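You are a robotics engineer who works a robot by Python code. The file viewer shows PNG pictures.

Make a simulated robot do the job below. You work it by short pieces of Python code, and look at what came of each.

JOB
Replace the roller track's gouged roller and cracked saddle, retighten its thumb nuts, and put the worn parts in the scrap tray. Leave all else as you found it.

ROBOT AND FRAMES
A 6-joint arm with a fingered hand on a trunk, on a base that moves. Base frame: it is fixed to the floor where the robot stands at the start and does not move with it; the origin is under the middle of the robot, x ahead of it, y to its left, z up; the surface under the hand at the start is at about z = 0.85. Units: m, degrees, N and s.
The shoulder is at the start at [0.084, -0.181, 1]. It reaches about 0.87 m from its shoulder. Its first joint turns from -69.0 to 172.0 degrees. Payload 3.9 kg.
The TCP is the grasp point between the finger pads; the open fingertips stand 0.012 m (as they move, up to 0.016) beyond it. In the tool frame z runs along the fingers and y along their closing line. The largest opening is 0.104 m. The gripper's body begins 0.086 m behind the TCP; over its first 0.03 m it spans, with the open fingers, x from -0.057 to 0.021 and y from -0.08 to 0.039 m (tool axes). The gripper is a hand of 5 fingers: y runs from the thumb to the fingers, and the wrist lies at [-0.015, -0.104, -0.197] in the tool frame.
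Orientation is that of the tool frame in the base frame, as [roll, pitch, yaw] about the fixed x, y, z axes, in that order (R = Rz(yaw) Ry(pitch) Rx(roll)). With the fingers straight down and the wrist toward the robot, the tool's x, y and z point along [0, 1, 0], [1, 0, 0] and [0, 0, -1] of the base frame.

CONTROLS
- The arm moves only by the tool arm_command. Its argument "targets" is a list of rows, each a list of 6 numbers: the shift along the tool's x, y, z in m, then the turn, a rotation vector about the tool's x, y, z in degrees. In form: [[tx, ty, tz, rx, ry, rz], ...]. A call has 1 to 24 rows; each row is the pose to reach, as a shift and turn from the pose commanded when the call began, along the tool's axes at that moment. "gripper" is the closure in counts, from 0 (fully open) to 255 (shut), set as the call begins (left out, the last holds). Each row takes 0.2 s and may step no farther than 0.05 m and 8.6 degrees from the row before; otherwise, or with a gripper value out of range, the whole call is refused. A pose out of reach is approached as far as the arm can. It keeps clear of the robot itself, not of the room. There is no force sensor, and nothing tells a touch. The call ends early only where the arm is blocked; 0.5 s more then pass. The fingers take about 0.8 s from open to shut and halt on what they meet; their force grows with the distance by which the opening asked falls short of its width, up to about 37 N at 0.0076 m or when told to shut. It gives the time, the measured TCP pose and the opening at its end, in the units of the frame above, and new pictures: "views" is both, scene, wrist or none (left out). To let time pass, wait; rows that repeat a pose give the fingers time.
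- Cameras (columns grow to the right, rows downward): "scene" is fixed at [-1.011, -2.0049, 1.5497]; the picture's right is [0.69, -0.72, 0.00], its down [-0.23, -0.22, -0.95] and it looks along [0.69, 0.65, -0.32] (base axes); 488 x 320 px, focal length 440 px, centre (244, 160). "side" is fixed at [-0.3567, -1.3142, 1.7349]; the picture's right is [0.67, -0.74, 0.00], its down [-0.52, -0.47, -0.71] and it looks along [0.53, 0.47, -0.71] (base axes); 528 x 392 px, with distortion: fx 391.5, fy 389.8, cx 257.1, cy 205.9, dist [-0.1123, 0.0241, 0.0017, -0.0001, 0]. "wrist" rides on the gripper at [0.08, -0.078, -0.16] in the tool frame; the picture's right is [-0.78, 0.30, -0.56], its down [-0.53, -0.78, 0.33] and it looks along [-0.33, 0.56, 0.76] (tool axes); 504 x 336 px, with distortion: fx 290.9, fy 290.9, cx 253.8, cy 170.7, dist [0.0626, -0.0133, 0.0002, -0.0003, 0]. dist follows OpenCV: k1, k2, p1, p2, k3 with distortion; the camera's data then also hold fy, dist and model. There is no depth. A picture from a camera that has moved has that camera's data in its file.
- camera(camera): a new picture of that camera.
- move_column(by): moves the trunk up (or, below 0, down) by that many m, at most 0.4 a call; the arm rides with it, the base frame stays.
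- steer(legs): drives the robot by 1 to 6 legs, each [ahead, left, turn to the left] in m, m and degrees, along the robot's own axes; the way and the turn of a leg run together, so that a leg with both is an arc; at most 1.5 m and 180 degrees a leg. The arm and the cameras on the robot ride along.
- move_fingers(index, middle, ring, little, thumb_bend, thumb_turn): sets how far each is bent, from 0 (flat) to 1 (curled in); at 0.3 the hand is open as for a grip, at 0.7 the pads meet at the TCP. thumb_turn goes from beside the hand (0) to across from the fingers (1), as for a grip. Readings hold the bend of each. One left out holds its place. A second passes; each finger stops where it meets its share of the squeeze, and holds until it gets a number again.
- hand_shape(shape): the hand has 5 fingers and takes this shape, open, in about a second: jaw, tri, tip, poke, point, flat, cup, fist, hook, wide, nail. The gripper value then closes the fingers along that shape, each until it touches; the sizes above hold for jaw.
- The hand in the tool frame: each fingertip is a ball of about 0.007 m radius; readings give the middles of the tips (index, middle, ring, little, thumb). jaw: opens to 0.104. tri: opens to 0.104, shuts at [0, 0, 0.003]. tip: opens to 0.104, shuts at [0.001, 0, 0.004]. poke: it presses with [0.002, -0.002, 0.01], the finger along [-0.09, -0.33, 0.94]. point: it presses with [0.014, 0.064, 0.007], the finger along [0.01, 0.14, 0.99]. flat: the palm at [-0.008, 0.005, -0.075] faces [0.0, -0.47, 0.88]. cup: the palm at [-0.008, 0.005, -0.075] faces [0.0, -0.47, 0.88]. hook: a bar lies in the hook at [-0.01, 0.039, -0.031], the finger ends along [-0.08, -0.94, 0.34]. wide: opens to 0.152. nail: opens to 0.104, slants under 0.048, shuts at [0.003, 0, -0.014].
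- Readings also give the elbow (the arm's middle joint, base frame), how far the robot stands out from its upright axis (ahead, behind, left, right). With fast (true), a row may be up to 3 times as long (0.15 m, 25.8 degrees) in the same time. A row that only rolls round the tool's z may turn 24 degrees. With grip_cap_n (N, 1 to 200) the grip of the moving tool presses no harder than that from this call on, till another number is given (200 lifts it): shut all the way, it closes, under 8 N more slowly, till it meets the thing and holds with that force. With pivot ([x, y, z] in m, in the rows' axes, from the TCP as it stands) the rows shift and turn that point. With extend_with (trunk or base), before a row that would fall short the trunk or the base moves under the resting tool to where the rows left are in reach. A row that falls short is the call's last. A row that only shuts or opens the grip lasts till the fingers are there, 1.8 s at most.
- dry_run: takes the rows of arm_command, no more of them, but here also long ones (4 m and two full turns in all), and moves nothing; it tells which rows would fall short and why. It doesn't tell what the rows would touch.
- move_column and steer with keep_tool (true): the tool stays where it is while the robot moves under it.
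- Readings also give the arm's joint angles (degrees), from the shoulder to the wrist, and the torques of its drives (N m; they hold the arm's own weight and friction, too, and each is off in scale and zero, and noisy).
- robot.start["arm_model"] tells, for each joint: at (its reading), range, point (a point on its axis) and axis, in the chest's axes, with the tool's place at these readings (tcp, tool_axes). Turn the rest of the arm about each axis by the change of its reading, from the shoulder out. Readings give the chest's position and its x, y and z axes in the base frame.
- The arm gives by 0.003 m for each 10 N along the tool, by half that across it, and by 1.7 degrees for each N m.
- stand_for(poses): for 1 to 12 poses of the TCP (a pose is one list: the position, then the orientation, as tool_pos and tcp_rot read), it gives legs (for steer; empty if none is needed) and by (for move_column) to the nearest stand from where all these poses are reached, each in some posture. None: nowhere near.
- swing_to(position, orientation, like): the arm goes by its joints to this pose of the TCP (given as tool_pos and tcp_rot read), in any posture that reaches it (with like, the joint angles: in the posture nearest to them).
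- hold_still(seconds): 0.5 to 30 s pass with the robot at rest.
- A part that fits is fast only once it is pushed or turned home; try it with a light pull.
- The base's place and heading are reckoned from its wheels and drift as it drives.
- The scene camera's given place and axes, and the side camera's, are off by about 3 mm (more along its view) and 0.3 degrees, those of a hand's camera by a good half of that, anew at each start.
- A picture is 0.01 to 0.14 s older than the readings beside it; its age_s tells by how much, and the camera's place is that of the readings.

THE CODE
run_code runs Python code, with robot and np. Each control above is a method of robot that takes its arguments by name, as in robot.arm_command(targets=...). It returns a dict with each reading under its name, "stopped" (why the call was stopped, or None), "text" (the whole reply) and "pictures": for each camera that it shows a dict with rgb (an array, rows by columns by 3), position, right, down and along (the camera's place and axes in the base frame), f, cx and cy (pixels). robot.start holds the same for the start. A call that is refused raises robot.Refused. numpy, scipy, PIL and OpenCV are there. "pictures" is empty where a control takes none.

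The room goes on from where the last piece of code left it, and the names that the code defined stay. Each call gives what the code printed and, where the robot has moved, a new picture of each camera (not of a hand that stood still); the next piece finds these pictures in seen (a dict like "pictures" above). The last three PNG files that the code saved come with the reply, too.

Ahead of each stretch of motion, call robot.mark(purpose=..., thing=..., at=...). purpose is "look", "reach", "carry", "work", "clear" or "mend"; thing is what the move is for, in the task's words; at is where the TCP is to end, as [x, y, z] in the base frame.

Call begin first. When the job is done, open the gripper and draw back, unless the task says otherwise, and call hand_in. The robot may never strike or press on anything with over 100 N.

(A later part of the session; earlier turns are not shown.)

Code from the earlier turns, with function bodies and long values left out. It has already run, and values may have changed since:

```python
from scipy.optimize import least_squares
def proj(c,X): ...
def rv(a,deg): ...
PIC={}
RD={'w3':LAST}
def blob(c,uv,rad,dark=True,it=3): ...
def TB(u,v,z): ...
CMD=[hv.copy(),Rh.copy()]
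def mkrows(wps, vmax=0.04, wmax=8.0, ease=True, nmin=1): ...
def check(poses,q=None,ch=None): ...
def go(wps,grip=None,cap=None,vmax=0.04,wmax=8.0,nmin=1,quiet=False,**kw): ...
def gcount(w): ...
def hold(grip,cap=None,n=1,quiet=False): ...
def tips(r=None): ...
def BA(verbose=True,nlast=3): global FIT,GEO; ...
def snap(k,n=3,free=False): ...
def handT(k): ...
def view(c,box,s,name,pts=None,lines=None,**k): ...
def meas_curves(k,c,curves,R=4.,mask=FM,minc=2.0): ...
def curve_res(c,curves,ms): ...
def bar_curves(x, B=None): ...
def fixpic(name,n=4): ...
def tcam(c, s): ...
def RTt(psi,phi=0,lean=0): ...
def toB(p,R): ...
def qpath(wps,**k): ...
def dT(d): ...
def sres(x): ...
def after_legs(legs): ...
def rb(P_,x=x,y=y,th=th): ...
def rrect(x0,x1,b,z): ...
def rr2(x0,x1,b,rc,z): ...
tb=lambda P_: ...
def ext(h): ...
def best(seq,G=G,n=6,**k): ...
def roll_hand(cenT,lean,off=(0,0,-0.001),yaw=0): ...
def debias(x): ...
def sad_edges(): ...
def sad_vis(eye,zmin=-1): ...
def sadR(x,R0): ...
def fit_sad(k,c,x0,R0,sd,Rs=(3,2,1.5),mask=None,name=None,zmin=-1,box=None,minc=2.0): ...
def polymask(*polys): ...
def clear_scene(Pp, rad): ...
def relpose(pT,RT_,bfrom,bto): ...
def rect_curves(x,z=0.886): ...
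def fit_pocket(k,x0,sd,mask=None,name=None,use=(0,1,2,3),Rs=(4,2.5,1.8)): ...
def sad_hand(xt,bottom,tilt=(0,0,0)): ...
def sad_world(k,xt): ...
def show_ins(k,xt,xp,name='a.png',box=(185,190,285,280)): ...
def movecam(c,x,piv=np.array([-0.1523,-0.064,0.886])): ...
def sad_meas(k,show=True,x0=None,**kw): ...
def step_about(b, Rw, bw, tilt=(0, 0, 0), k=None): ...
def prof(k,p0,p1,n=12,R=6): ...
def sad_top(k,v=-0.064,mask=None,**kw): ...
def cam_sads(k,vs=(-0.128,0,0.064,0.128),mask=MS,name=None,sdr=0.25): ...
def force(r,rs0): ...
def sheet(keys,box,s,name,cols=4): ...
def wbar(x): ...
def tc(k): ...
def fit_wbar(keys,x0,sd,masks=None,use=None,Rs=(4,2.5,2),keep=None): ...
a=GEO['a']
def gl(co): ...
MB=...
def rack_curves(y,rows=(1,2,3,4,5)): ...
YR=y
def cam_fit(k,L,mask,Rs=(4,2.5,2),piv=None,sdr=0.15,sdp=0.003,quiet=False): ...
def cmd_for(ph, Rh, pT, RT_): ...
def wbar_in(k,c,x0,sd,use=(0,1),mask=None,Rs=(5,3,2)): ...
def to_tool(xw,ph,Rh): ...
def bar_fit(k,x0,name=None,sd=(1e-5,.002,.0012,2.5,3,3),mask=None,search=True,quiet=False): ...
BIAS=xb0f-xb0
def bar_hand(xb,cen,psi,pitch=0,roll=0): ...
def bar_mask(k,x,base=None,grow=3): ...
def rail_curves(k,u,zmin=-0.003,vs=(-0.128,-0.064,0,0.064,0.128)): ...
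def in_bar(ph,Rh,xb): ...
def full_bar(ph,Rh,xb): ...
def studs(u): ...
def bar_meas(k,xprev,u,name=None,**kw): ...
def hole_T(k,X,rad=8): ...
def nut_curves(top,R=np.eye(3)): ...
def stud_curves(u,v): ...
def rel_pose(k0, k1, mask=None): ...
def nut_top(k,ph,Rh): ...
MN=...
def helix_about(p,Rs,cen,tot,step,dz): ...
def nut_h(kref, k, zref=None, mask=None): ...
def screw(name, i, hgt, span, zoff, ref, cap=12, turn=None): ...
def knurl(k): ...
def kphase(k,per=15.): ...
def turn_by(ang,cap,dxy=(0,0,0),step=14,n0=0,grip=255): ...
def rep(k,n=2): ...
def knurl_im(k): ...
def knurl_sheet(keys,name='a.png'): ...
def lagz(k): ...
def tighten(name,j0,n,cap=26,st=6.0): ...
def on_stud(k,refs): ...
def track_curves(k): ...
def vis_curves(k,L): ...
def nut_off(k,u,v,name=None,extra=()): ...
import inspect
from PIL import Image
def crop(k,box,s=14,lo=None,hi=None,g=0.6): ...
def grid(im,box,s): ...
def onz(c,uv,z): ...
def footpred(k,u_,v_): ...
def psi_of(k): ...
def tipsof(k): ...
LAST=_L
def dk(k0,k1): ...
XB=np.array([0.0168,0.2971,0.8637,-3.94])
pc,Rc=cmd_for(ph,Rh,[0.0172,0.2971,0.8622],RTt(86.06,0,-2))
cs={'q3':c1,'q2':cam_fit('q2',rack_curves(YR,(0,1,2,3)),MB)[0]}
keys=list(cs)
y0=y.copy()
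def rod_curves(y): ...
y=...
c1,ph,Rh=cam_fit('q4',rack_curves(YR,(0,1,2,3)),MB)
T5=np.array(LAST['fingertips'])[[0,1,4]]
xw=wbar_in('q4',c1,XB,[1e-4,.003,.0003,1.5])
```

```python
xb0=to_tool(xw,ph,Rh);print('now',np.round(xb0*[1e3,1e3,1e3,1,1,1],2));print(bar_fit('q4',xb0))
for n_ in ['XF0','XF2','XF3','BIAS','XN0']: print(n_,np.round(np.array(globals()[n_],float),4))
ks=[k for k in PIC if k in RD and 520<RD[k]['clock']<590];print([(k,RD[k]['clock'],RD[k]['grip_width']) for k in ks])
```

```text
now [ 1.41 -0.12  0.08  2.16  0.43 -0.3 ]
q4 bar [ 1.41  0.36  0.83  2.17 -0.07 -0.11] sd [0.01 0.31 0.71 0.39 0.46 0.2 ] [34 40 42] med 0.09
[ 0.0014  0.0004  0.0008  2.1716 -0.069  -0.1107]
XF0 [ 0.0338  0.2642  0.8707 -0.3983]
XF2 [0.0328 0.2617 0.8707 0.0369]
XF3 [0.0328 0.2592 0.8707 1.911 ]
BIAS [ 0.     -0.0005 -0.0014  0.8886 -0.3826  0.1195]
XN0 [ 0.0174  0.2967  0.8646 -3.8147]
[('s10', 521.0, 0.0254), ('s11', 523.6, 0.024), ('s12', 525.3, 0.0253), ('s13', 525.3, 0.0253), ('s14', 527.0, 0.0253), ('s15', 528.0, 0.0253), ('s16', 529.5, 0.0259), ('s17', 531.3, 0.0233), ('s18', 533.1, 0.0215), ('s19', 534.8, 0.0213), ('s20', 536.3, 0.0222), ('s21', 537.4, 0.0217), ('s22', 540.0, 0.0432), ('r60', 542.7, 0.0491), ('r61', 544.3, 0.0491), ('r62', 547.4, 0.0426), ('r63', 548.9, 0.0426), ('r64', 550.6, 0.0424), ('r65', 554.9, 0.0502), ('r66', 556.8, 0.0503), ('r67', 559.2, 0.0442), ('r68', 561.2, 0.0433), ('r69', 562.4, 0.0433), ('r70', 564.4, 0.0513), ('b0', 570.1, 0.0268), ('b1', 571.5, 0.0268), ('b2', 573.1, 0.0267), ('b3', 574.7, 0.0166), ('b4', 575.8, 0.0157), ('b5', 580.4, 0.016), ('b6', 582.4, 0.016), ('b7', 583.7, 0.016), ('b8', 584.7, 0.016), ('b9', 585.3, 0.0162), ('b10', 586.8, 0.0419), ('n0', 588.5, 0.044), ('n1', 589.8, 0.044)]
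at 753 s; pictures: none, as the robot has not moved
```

```python
for k in ['b2','b3','b4','b8']:
    x_=bar_fit(k,xb0);print('   ',np.round(tips(RD[k])*1e3,1).tolist(),np.round(handT(k)[0],4))
bx=(190,160,310,280)
Image.fromarray(np.hstack([grid(crop(k,bx,5,g=0.8),bx,5) for k in ['b3','b4','q4']])).save('x5.png')
```

```text
b2 bar [ 1.41  1.32 -0.47 -2.51  1.09  0.69] sd [0.01 0.51 1.12 1.   1.01 0.45] [ 9 19  9] med 0.37
    [[8.5, 22.5, 3.6], [-9.4, 20.8, 4.1], [-0.1, -21.7, 2.4]] [0.0241 0.2567 0.8708]
b3 bar [ 1.41  1.4  -3.18  2.97  0.14 -2.73] sd [0.01 0.33 0.76 0.38 0.48 0.21] [31 35 38] med 0.11
    [[8.8, 15.2, 3.2], [-7.9, 17.2, 2.5], [0.3, -13.5, 3.2]] [0.0247 0.2568 0.8685]
b4 bar [ 1.41  1.38 -3.    4.79  1.97 -5.38] sd [0.01 0.31 0.76 0.39 0.48 0.2 ] [31 33 34] med 0.1
    [[8.8, 15.2, 3.2], [-8.1, 17.0, 4.5], [-1.2, -14.2, 2.4]] [0.024  0.256  0.8838]
b8 bar [ 1.41  1.86 -0.6   2.13  3.68 -3.67] sd [0.01 0.32 0.75 0.4  0.5  0.22] [32 37 35] med 0.1
    [[8.8, 15.2, 3.2], [-8.3, 17.0, 3.5], [0.4, -13.9, 2.6]] [0.1523 0.0101 0.9278]
at 753 s; pictures: x5.png
```

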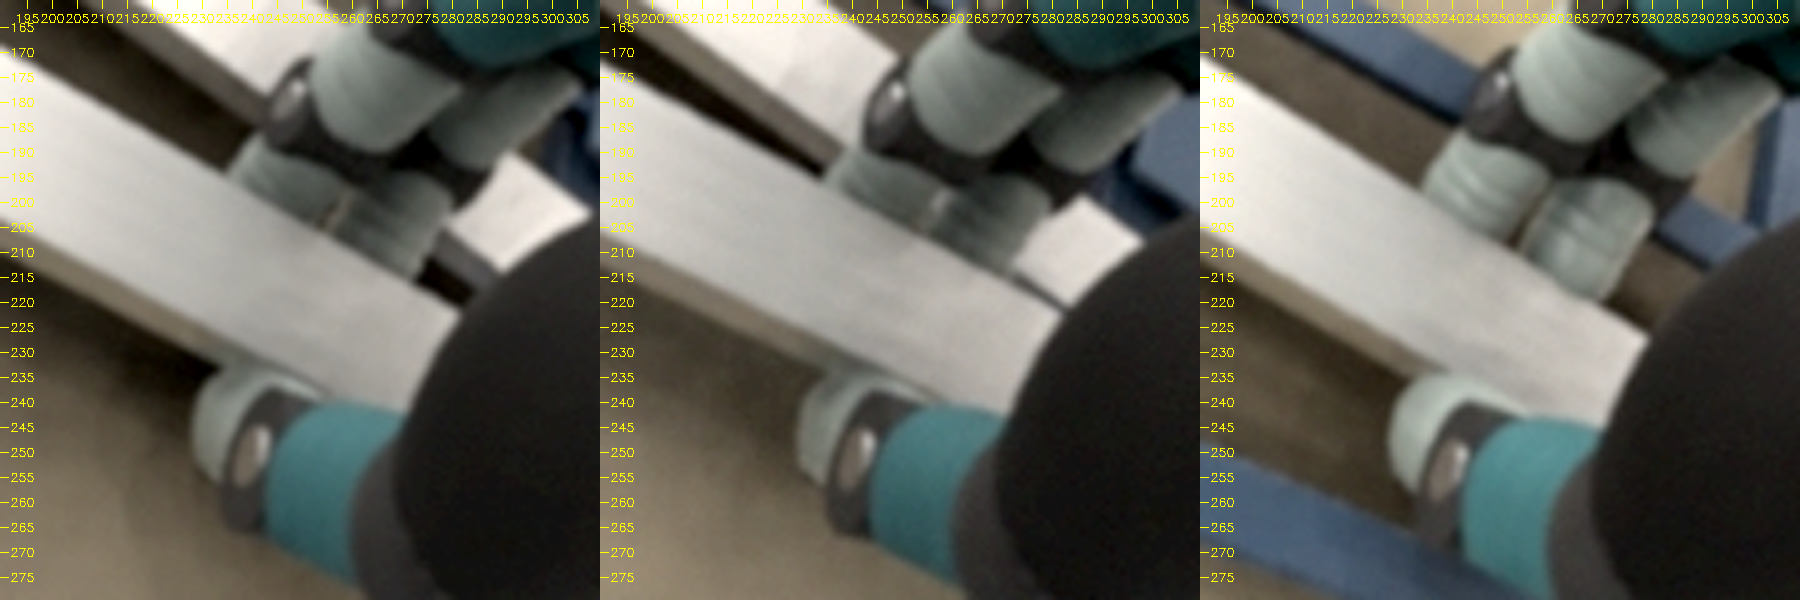

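```python
r=go([(CMD[0]+dT([-0.0008,0,-0.0035]),CMD[1])],nmin=2)
snap('q5',3)
c1,ph,Rh=cam_fit('q5',rack_curves(YR,(0,1,2,3)),MB)
T5=np.array(LAST['fingertips'])[[0,1,4]]
print(np.round(ph,4),np.round(T5*1e3,1).tolist(),np.round((ph+T5@Rh.T)*1e3,1).tolist(),force(LAST,[RD['q2']])[0])
xw=wbar_in('q5',c1,XB,[1e-4,.003,.0003,1.5]);xb0=to_tool(xw,ph,Rh);print('now',np.round(xb0*[1e3,1e3,1e3,1,1,1],2));x_=bar_fit('q5',xb0)
Image.fromarray(np.hstack([grid(crop(k,bx,5,g=0.8),bx,5) for k in ['b3','q4','q5']])).save('x1.png')
```

```text
t 753.8 stop None dp mm [1.4 0.6 7.4] dr [ 0.4 -0.5 -0.1] w 0.0205 at [0.0183 0.2985 0.8648]
cam [-1.43 -1.09 -1.83] [ 0.06  0.05 -0.1 ] sd [0.11 0.28 0.25] [0.1  0.12 0.07] 60
[0.0172 0.2973 0.8626] [[9.2, 16.3, 4.0], [-8.3, 15.5, 3.6], [0.3, -16.9, 2.9]] [[9.3, 314.4, 859.3], [26.7, 312.2, 859.8], [15.7, 280.6, 859.0]] [0.6 0.  7.8]
wbar [ 16.8  296.47 863.8   -4.29] 76
now [ 0.36 -0.78 -1.22  2.48  0.46 -0.08]
q5 bar [ 0.36 -0.29 -0.4   2.59  0.26 -0.02] sd [0.01 0.3  0.68 0.38 0.45 0.2 ] [37 40 44] med 0.11
at 754 s; pictures: scene, wrist, side, x1.png
```

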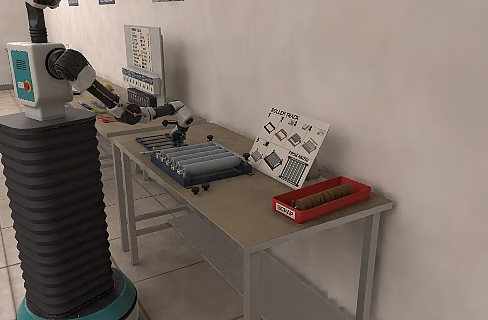

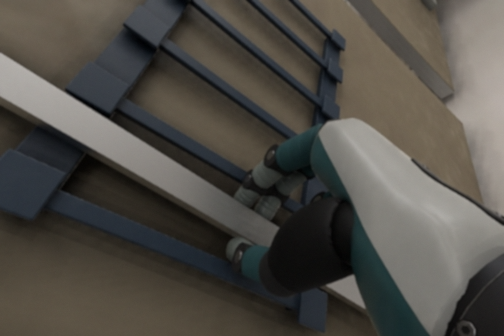

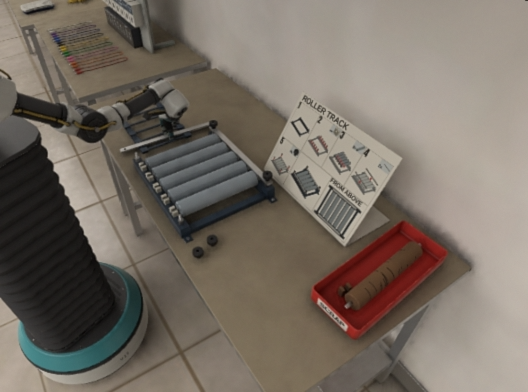

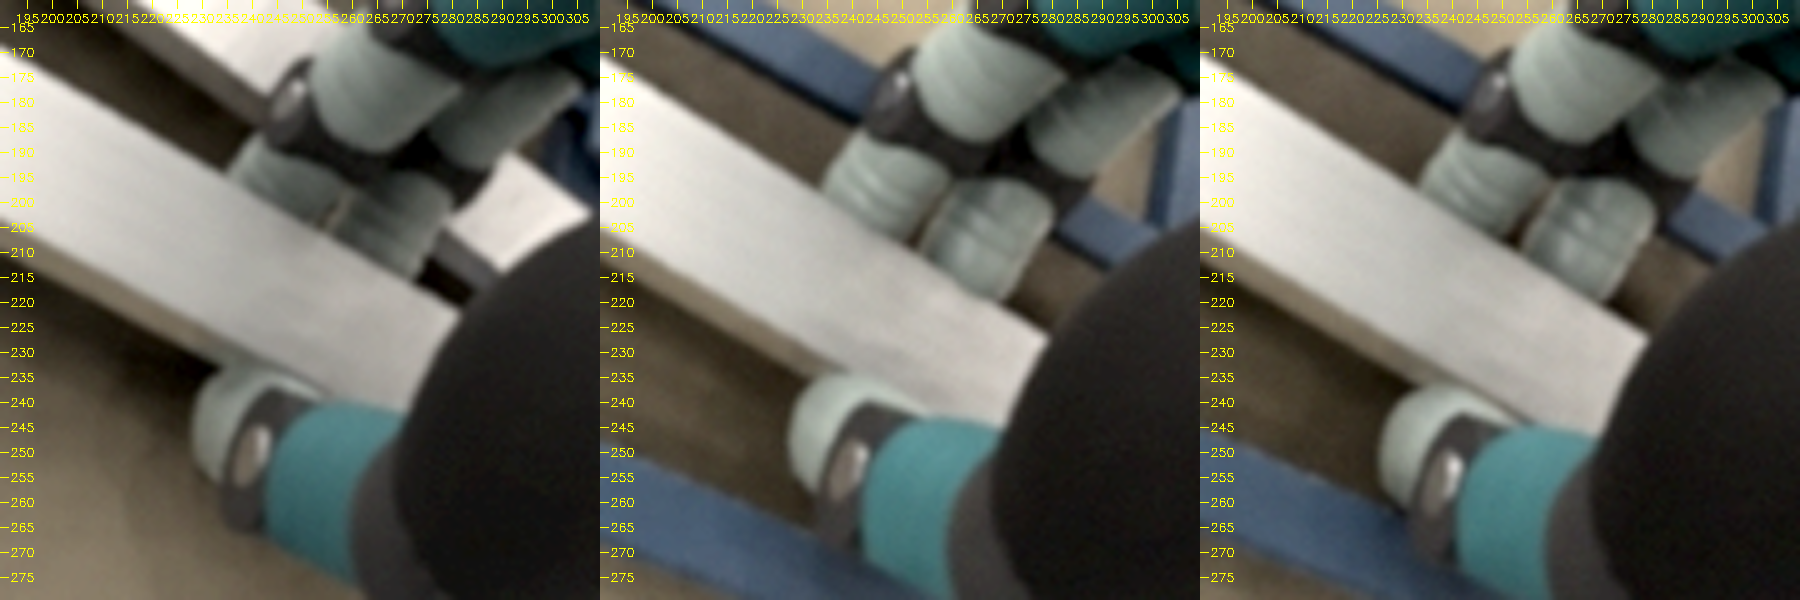

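```python
r=hold(255,12)
snap('q6',3)
c1,ph,Rh=cam_fit('q6',rack_curves(YR,(0,1,2,3)),MB)
T5=np.array(LAST['fingertips'])[[0,1,4]]
print(np.round(ph,4),np.round(T5*1e3,1).tolist(),np.round((ph+T5@Rh.T)*1e3,1).tolist(),force(LAST,[RD['q2']])[0])
xw=wbar_in('q6',c1,XB,[1e-4,.003,.0003,1.5]);xb0=to_tool(xw,ph,Rh);print('now',np.round(xb0*[1e3,1e3,1e3,1,1,1],2));xb0f=bar_fit('q6',xb0)
BIAS_far=BIAS.copy();print(np.round((xb0f-xb0)*[1e3,1e3,1e3,1,1,1],2))
Image.fromarray(np.hstack([grid(crop(k,bx,5,g=0.8),bx,5) for k in ['b3','q5','q6']])).save('x1.png')
```

```text
t 754.8 stop None dp mm [1.6 0.3 6.9] dr [ 0.4 -0.5 -0.1] w 0.0198 at [0.0186 0.2982 0.8643]
cam [-1.47 -1.31 -1.8 ] [ 0.05  0.08 -0.07] sd [0.11 0.3  0.25] [0.1  0.12 0.07] 60
[0.0175 0.2968 0.8621] [[8.2, 15.5, 4.4], [-9.6, 14.5, 2.6], [1.3, -14.4, 2.0]] [[10.5, 313.1, 858.3], [28.2, 310.6, 860.2], [15.1, 282.6, 859.5]] [ 0.8 -0.2  7. ]
wbar [ 16.8  296.25 863.81  -4.28] 75
now [ 0.61 -0.52 -1.69  2.46  0.42 -0.06]
q6 bar [ 0.61 -0.04 -0.93  2.5   0.18 -0.  ] sd [0.01 0.31 0.71 0.38 0.46 0.2 ] [35 40 42] med 0.1
[ 0.    0.48  0.76  0.04 -0.24  0.06]
at 755 s; pictures: scene, wrist, side, x1.png
```

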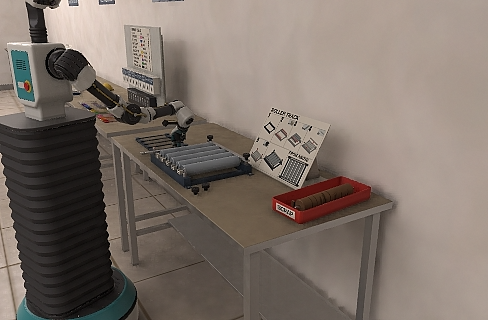

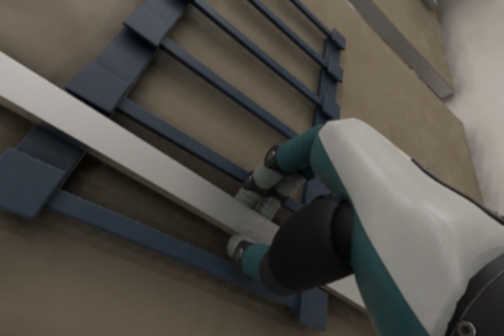

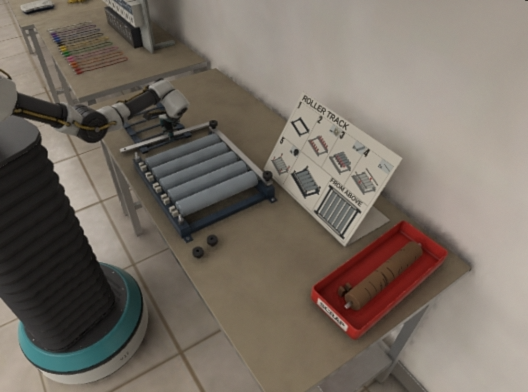

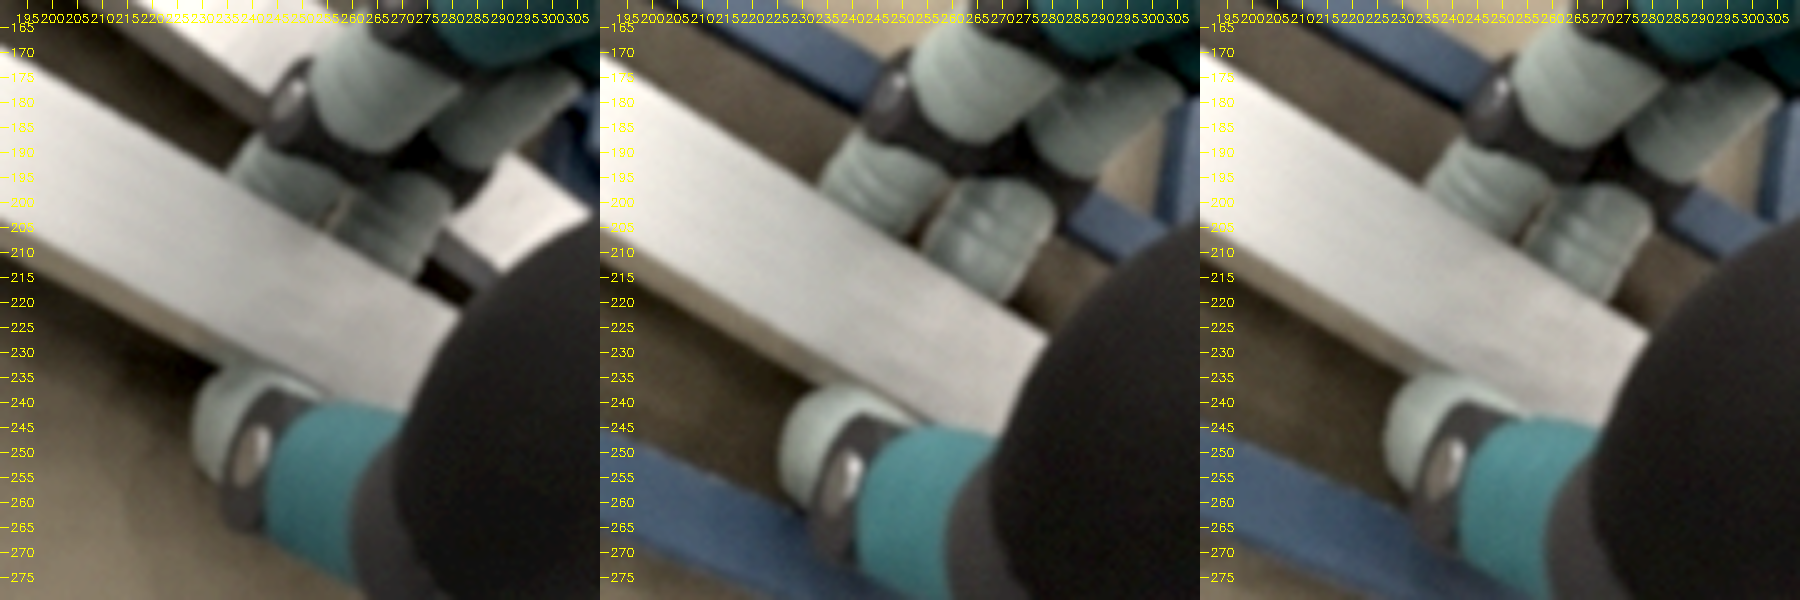

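```python
robot.mark(purpose='carry',thing='near keeper bar',at=[float(x) for x in TB(-a,0,0.929)])
BIAS=(xb0f-xb0)
r=go([(CMD[0]+dT([0,-0.0005,0.021]),CMD[1])],vmax=0.005)
snap('q7',3);xf=bar_fit('q7',xb0f,'x1.png');print(np.round(tips()*1e3,1).tolist(),np.round(handT('q7')[0],4),force(LAST,[RD['q2']])[0])
```

```text
t 756.3 stop None dp mm [-0.8 -0.   2.3] dr [ 0.2 -0.  -0.2] w 0.0194 at [0.0163 0.2967 0.8807]
q7 bar [ 0.61  0.57 -0.37  4.28  2.99 -0.09] sd [0.01 0.32 0.72 0.39 0.43 0.2 ] [34 41 42] med 0.1
[[8.2, 15.5, 4.4], [-9.2, 16.0, 3.1], [0.2, -14.6, 2.7]] [0.0176 0.2969 0.8803] [ 0.3  0.4 -0.7]
at 756 s; pictures: scene, wrist, side, x1.png
```

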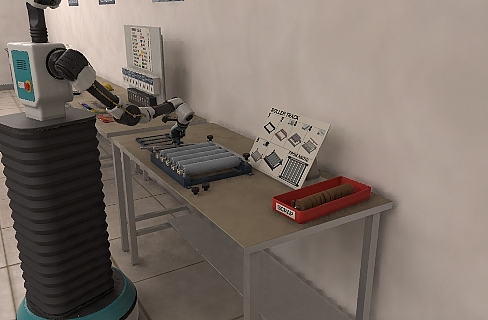

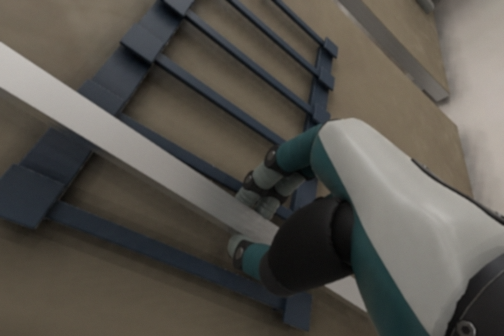

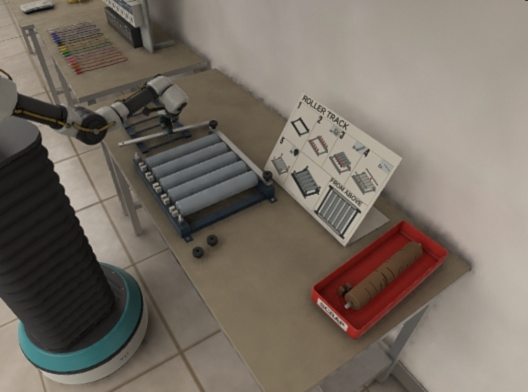

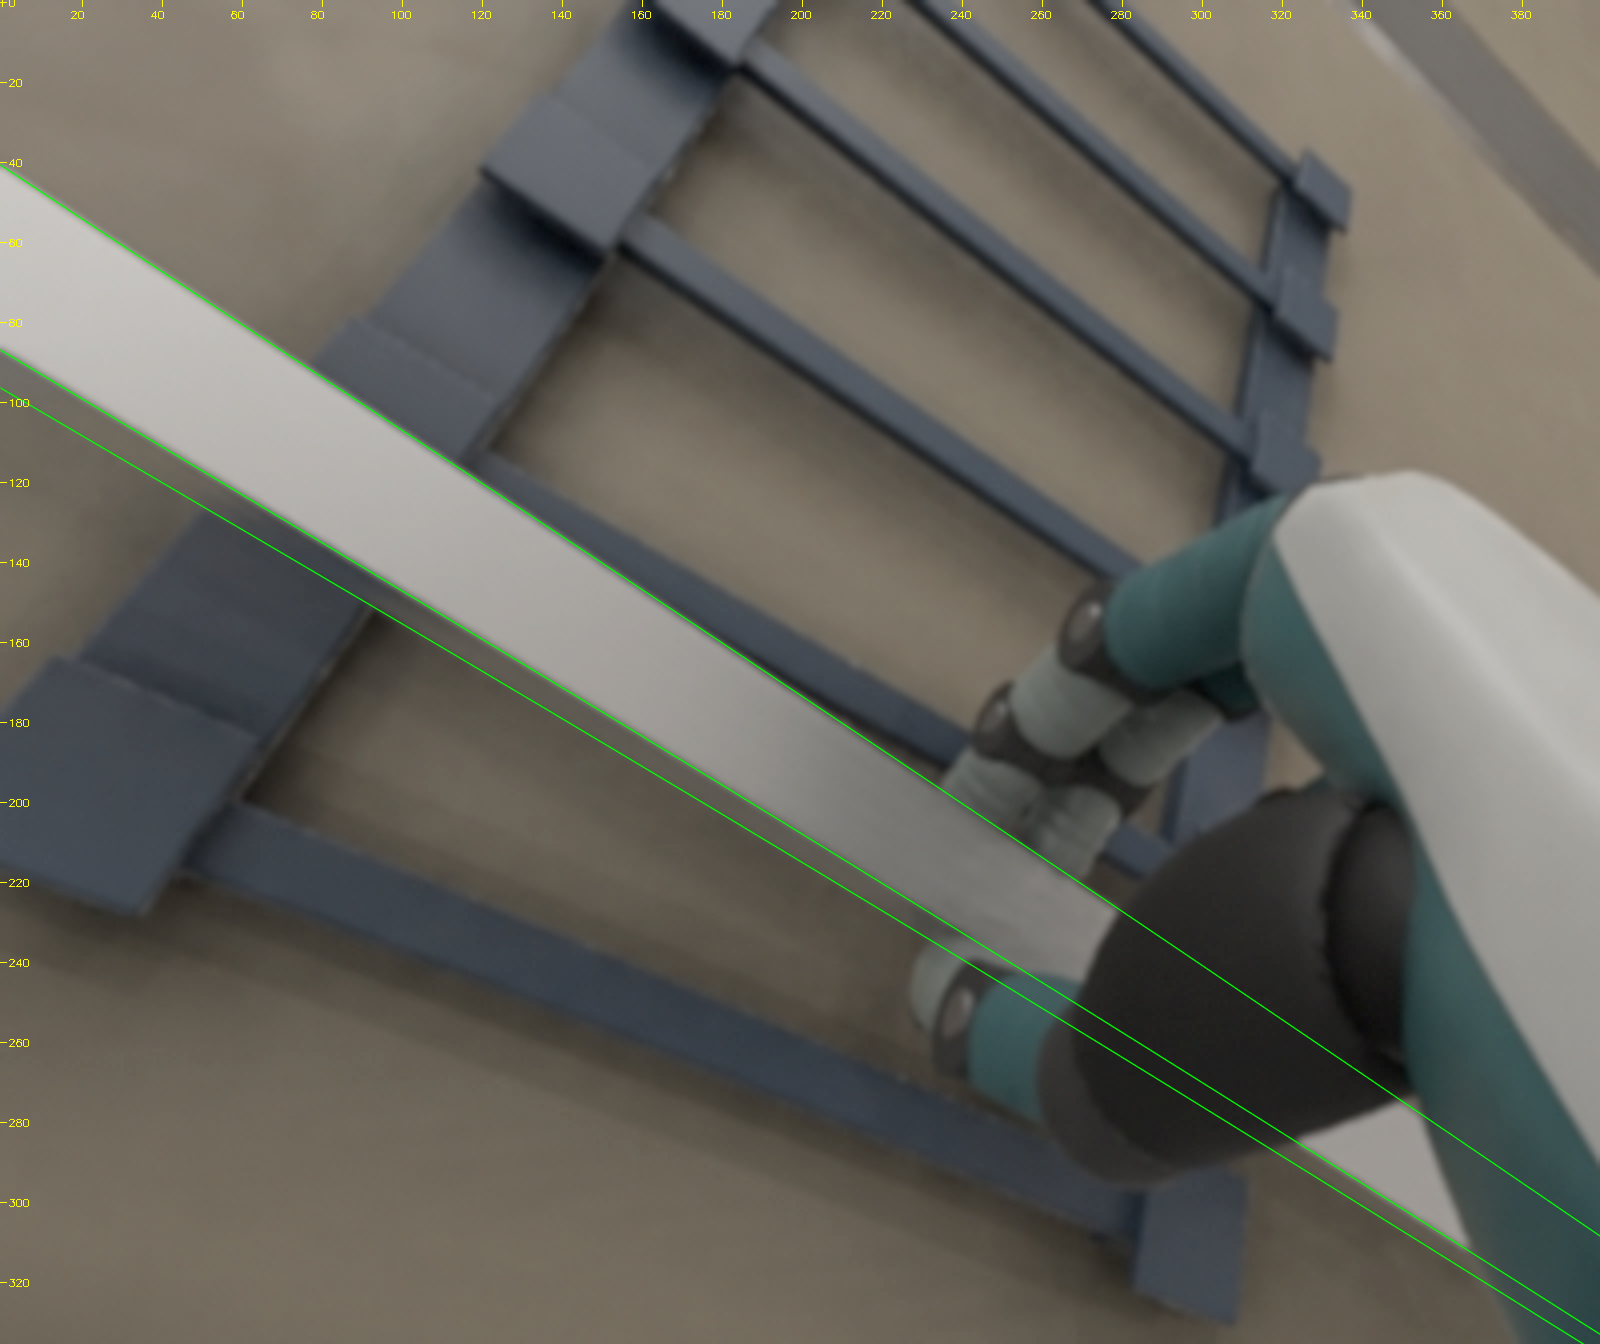

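```python
snap('q7b',3);xf2=bar_fit('q7b',xf);print(robot.camera(camera='side')['clock'] if 'clock' in robot.camera(camera='side') else None)
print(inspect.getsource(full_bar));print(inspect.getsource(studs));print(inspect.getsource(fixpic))
xb=xf2-BIAS;c1,ph,Rh=cam_fit('q7b',rack_curves(YR,(0,1,2,3)),bar_mask('q7b',xf2));print(np.round(in_bar(ph,Rh,xb),4))
cs=tcam(fixpic(seen['side'],'side') if fixpic.__code__.co_argcount>1 else fixpic(seen['side']),FIT['S'][0])
try:
    L=[np.array([ph+Rh@p_ for p_ in C]) for C in bar_curves(xb)]
    view(cs,(100,90,260,190),9,'x1.png',lines=L,ticks=10)
except Exception as e: print(e)
```

```text
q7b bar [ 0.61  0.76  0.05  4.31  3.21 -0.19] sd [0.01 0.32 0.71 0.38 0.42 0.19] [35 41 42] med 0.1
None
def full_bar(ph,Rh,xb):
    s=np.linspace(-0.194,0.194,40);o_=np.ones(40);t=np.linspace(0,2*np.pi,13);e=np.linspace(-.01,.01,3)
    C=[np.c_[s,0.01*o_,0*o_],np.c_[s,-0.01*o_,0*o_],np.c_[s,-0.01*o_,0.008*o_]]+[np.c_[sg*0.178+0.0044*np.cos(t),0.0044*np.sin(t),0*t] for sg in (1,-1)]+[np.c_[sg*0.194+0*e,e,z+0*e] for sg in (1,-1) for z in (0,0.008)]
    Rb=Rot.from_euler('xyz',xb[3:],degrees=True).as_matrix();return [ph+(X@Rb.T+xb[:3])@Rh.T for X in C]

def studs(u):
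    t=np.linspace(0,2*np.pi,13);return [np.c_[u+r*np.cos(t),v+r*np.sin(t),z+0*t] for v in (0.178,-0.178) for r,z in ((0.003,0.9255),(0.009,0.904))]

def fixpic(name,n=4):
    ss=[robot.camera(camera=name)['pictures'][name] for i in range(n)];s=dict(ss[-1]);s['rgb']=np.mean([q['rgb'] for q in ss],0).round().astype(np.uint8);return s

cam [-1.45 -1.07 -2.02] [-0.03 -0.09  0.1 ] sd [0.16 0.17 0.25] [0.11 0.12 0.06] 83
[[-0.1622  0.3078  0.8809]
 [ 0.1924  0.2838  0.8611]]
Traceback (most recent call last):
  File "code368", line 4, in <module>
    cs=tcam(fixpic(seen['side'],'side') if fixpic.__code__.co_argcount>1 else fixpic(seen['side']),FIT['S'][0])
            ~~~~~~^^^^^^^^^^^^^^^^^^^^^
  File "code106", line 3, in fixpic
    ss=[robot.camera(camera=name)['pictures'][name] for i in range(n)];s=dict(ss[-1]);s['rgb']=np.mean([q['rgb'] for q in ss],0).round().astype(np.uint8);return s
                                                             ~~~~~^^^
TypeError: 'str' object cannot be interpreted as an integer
at 756 s; pictures: none, as the robot has not moved
```

```python
xf=xf2;xb=xf-BIAS
def bw(cen,psi,xb,roll=0):
    return toB(*bar_hand(xb,cen,psi,0,roll))
p1=bw([0.016,0.2965,0.915],86,xb,1.5);p2=bw([0.010,0.290,0.966],84,xb,1.5)
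p3=bw([-0.07,0.15,0.966],43,xb,1.5);p4=bw([-a,0,0.960],0,xb,1.5);p5=bw([-a,0,0.9445],0,xb,1.5)
print(check(mkrows([p1,p2,p3,p4,p5],vmax=0.025,wmax=6)),np.round(qpath([p1,p2,p3,p4,p5],vmax=0.025,wmax=6)).astype(int)[::3].tolist())
r=go([p1,p2],vmax=0.018,wmax=2)
snap('q8',3);xf=bar_fit('q8',xf);print(np.round(tips()*1e3,1).tolist())
```

```text
{'margin': 12.0, 'elbow': -0.084, 'err': 0.0, 'q': [-28.0, 36.0, 130.0, 1.0, -69.0, 45.0]} [[38, 1, 0, 59, 37, -80, -68], [35, 2, 0, 77, 36, -90, -59], [22, 6, 0, 98, 32, -88, -41], [9, 12, 0, 113, 27, -84, -23], [-3, 18, 0, 123, 20, -78, -4], [-15, 27, 0, 129, 11, -74, 20], [-28, 38, 0, 132, 2, -70, 48]]
t 758.1 stop None dp mm [-0.6 -0.2  2.7] dr [ 0.4  0.1 -0. ] w 0.0194 at [0.0101 0.2893 0.968 ]
q8 bar [ 0.61  1.42  1.48  4.77  3.46 -0.61] sd [0.01 0.32 0.71 0.38 0.43 0.2 ] [35 42 41] med 0.11
[[8.2, 15.5, 4.4], [-9.2, 16.0, 3.1], [0.2, -14.6, 2.7]]
at 758 s; pictures: scene, wrist, side
```

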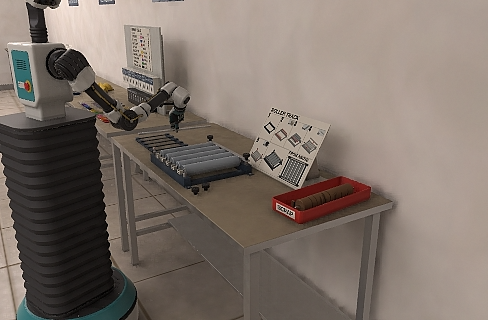

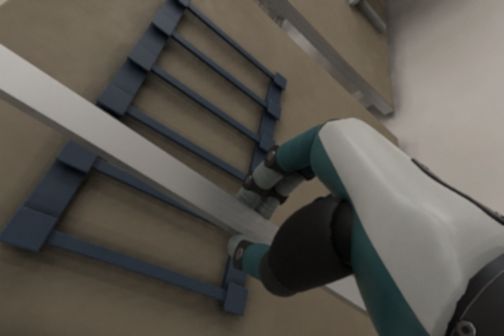

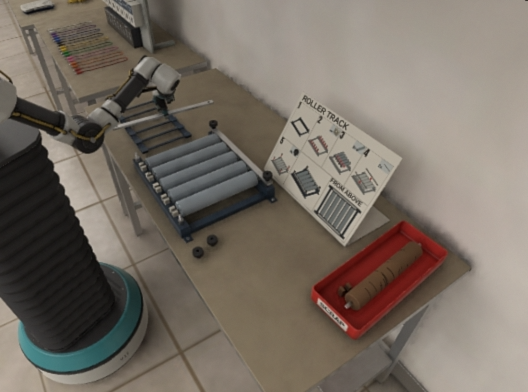

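```python
Image.fromarray(np.hstack([grid(crop(k,bx,5,g=0.8),bx,5) for k in ['q6','q7b','q8']])).save('x6.png')
```

```text
at 758 s; pictures: x6.png
```

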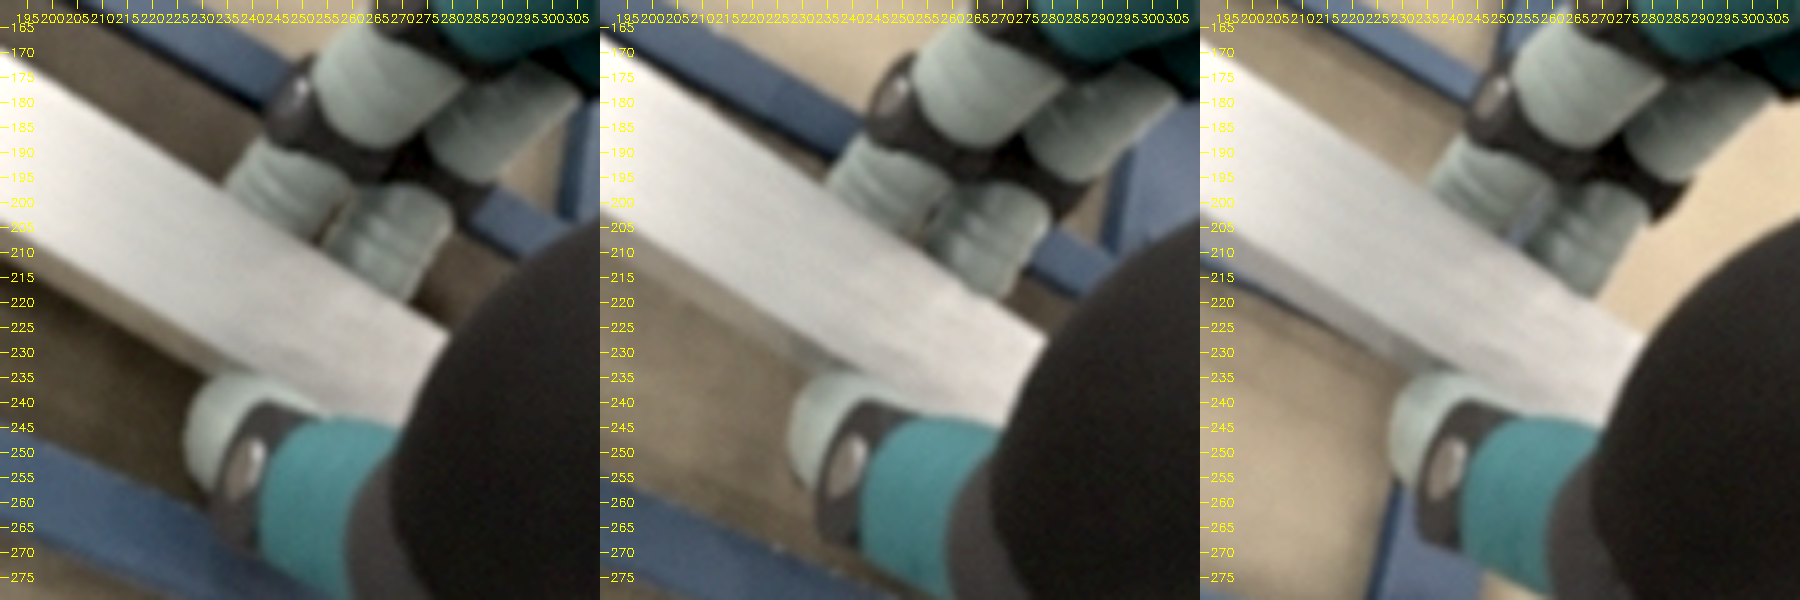

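```python
xf=xf2.copy();xb=xf-BIAS
p3=bw([-0.07,0.15,0.966],43,xb,1.5);p4=bw([-a,0,0.962],0,xb,1.5);p5=bw([-a,0,0.945],0,xb,1.5)
r=go([p3,p4,p5],vmax=0.025,wmax=6)
snap('q9',4)
xf_,xb_,ph,Rh=bar_meas('q9',xf,-a,'x1.png')
cs=tcam(fixpic('side'),FIT['S'][0]);view(cs,(115,125,215,235),12,'x2.png',lines=full_bar(ph,Rh,xb_)+studs(-a),ticks=10)
```

```text
t 762.5 stop None dp mm [1.4 1.1 0.6] dr [ 0.5 -0.3 -0. ] w 0.0187 at [-0.1515  0.0008  0.9449]
q9 bar [0.61 0.38 0.93 3.01 2.91 0.01] sd [0.01 0.32 0.72 0.4  0.43 0.2 ] [35 37 39] med 0.09
cam [ 2.19 -1.94  0.66] [0.22 0.01 0.06] sd [0.33 0.16 0.23] [0.13 0.3  0.15] 100
hand [-150.    -2.2  946. ] holes [[2.8, -1.6, 13.7], [1.7, -1.5, 10.8]] lateral if on the stud tops [9.4 6.9]
at 763 s; pictures: scene, wrist, side, x1.png, x2.png
```

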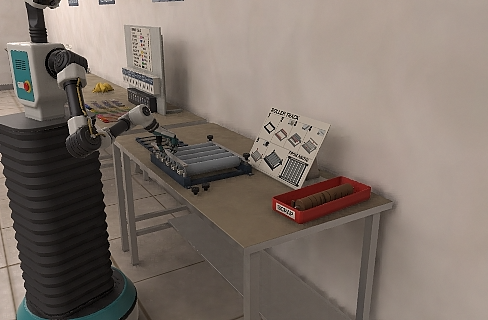

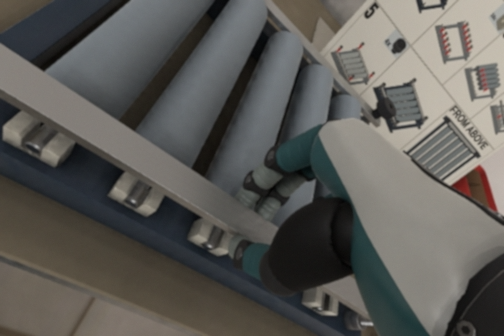

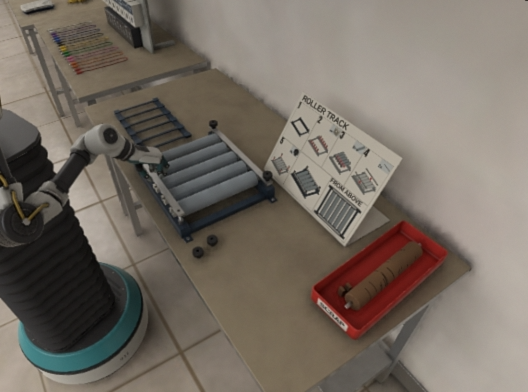

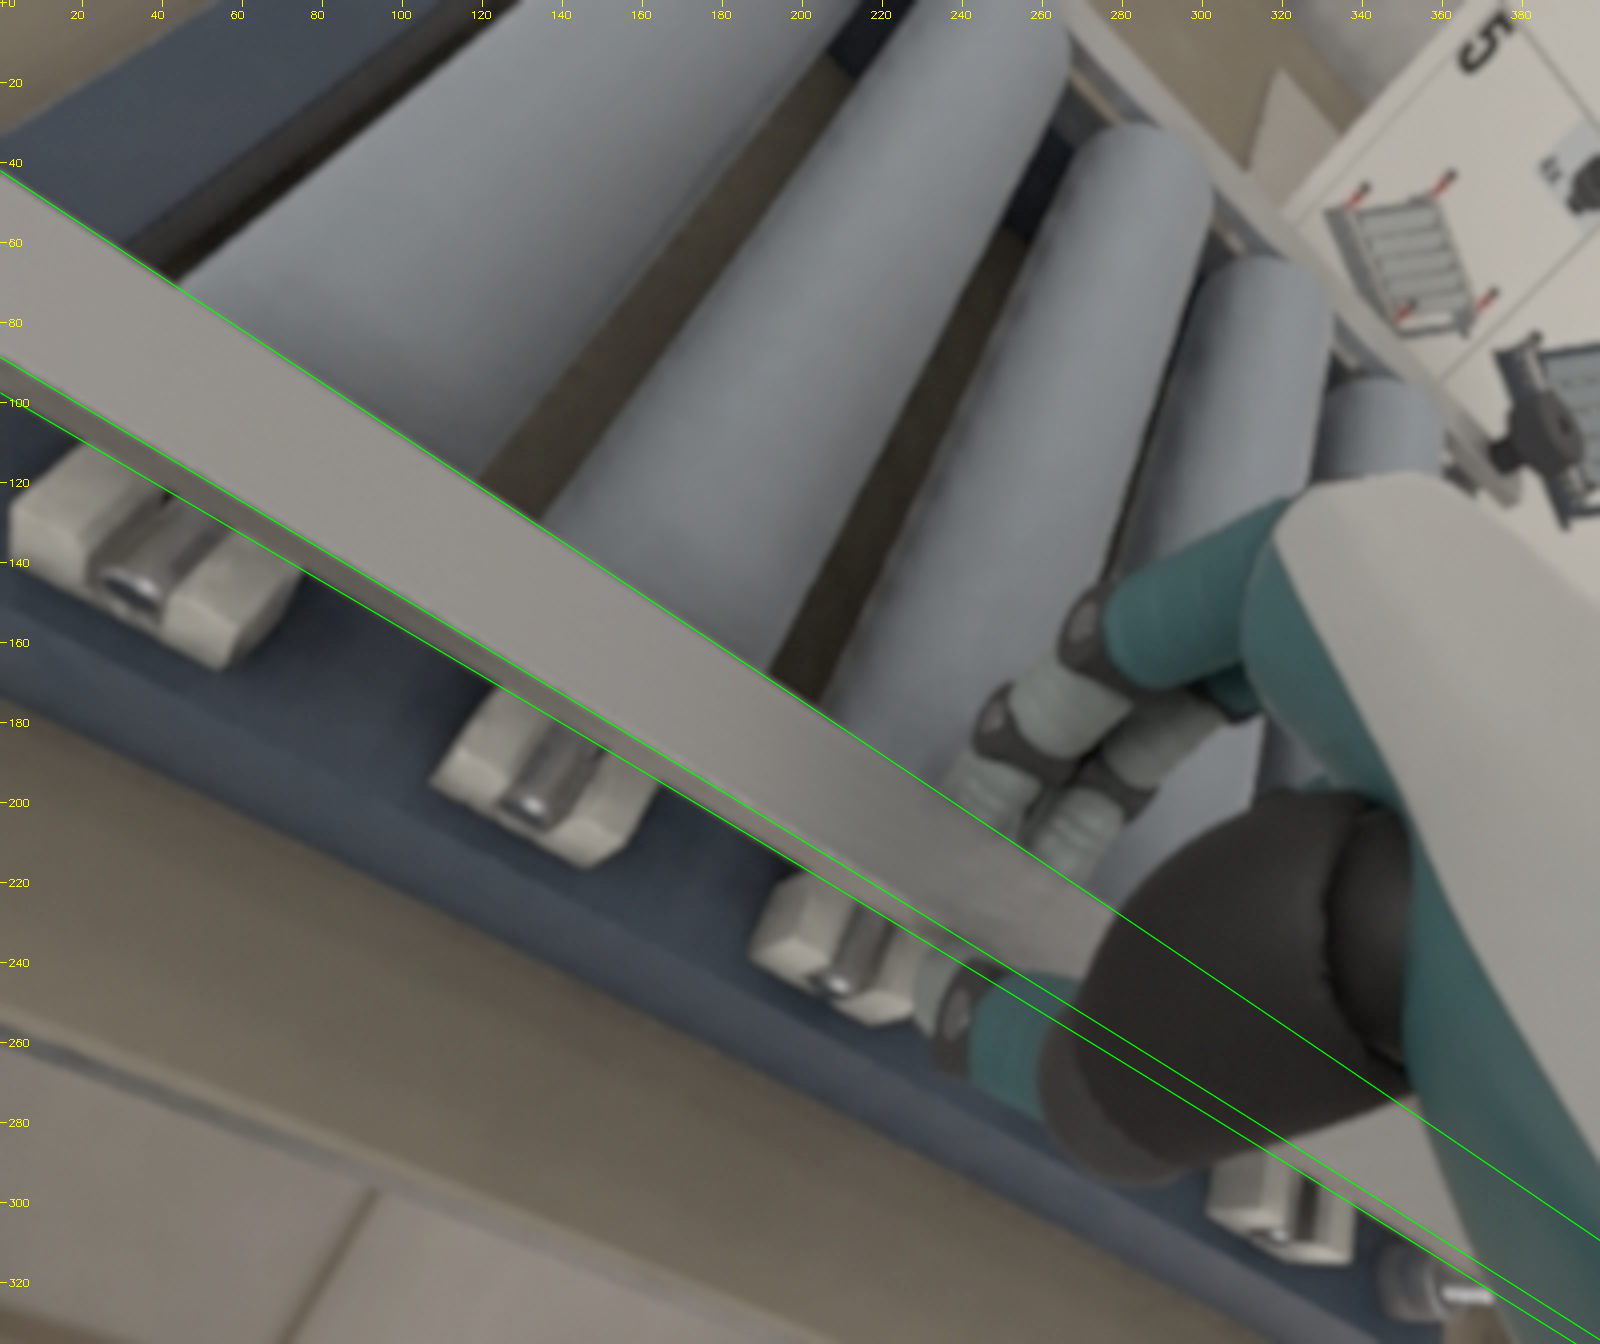

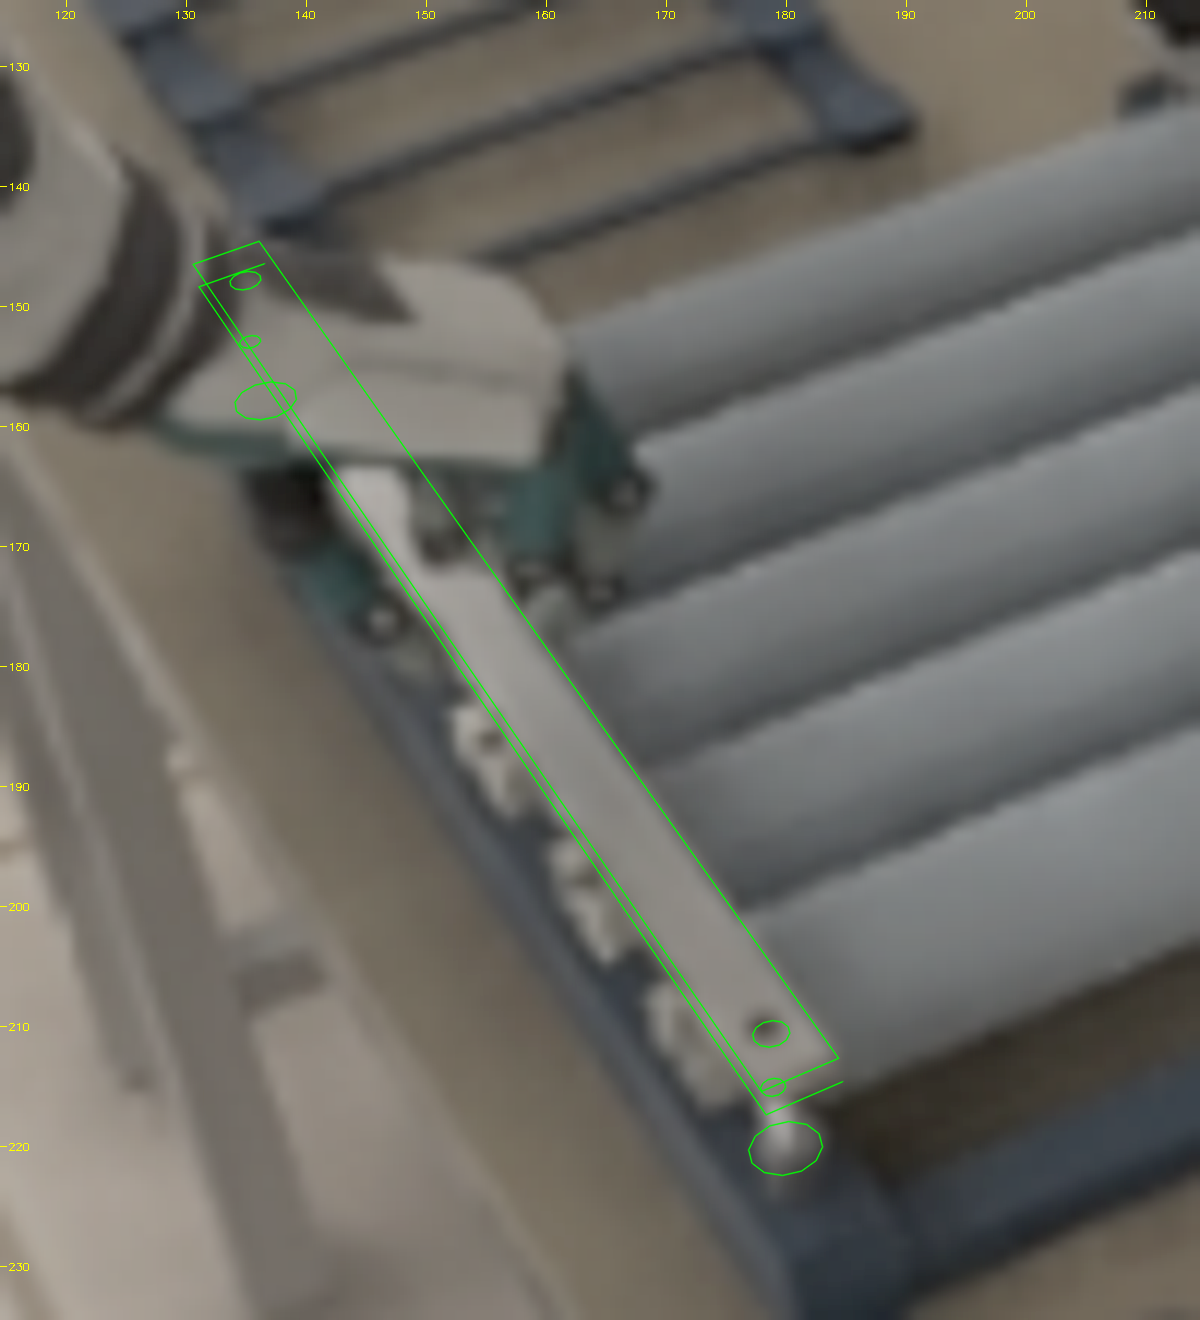

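```python
out=[]
for k in ['q1','n14','flc_f0','flc_f1','flc_f2','flc_g1','flc_u7','flc_t5a']:
    L=rack_curves(YR,(0,1,2,3))
    c1_,_,_=cam_fit(k,L,MN,Rs=(5,3,2),sdr=0.1,sdp=0.003,quiet=False)
    X=wbar(XB)[3].mean(0);uv=blob(PIC[k],proj(c1_,X)[0],5)
    P_=least_squares(lambda x:proj(c1_,[x[0],x[1],0.8637])[0]-uv,X[:2]).x
    P0=least_squares(lambda x:proj(tc(k),[x[0],x[1],0.8637])[0]-uv,X[:2]).x
    print(k,np.round((P_-X[:2])*1e3,2),np.round((P0-X[:2])*1e3,2));out.append(P_-X[:2])
print(np.median(out,0)*1e3)
```

```text
cam [-1.49 -1.33 -1.82] [-0.    0.01  0.01] sd [0.54 0.44 0.91] [0.1  0.1  0.09] 84
q1 [-2.08  0.28] [1.13 2.27]
cam [-2.09 -0.02 -1.75] [0.   0.01 0.03] sd [0.34 0.38 0.8 ] [0.1  0.1  0.08] 82
n14 [-1.95 -0.05] [1.22 0.59]
cam [-2.3   0.66 -1.8 ] [0.01 0.   0.02] sd [0.33 0.53 0.88] [0.1  0.1  0.09] 71
flc_f0 [-1.78 -0.05] [1.75 0.33]
cam [-1.87 -0.35 -2.73] [-0.02  0.    0.05] sd [0.29 0.4  0.91] [0.1  0.1  0.09] 45
flc_f1 [-1.66  0.1 ] [2.14 1.48]
cam [-1.1  -2.2  -0.87] [-0.01  0.    0.01] sd [0.43 0.45 1.46] [0.1 0.1 0.1] 21
flc_f2 [ 1.11 -1.02] [2.81 1.47]
cam [-0.73  0.46 -2.08] [-0.02 -0.01  0.01] sd [0.42 0.47 0.85] [0.1 0.1 0.1] 40
flc_g1 [ 0.76 -0.52] [2.97 0.08]
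cam [-1.11  1.45 -1.51] [ 0.    0.   -0.01] sd [0.3  0.59 0.88] [0.1  0.1  0.09] 76
flc_u7 [-1.49  0.32] [ 0.56 -0.1 ]
cam [-0.9  -0.97  1.08] [0. 0. 0.] sd [0.36 0.39 2.07] [0.1 0.1 0.1] 16
flc_t5a [2.45 0.1 ] [2.69 0.81]
[-1.5769  0.0251]
at 763 s; pictures: none, as the robot has not moved
```

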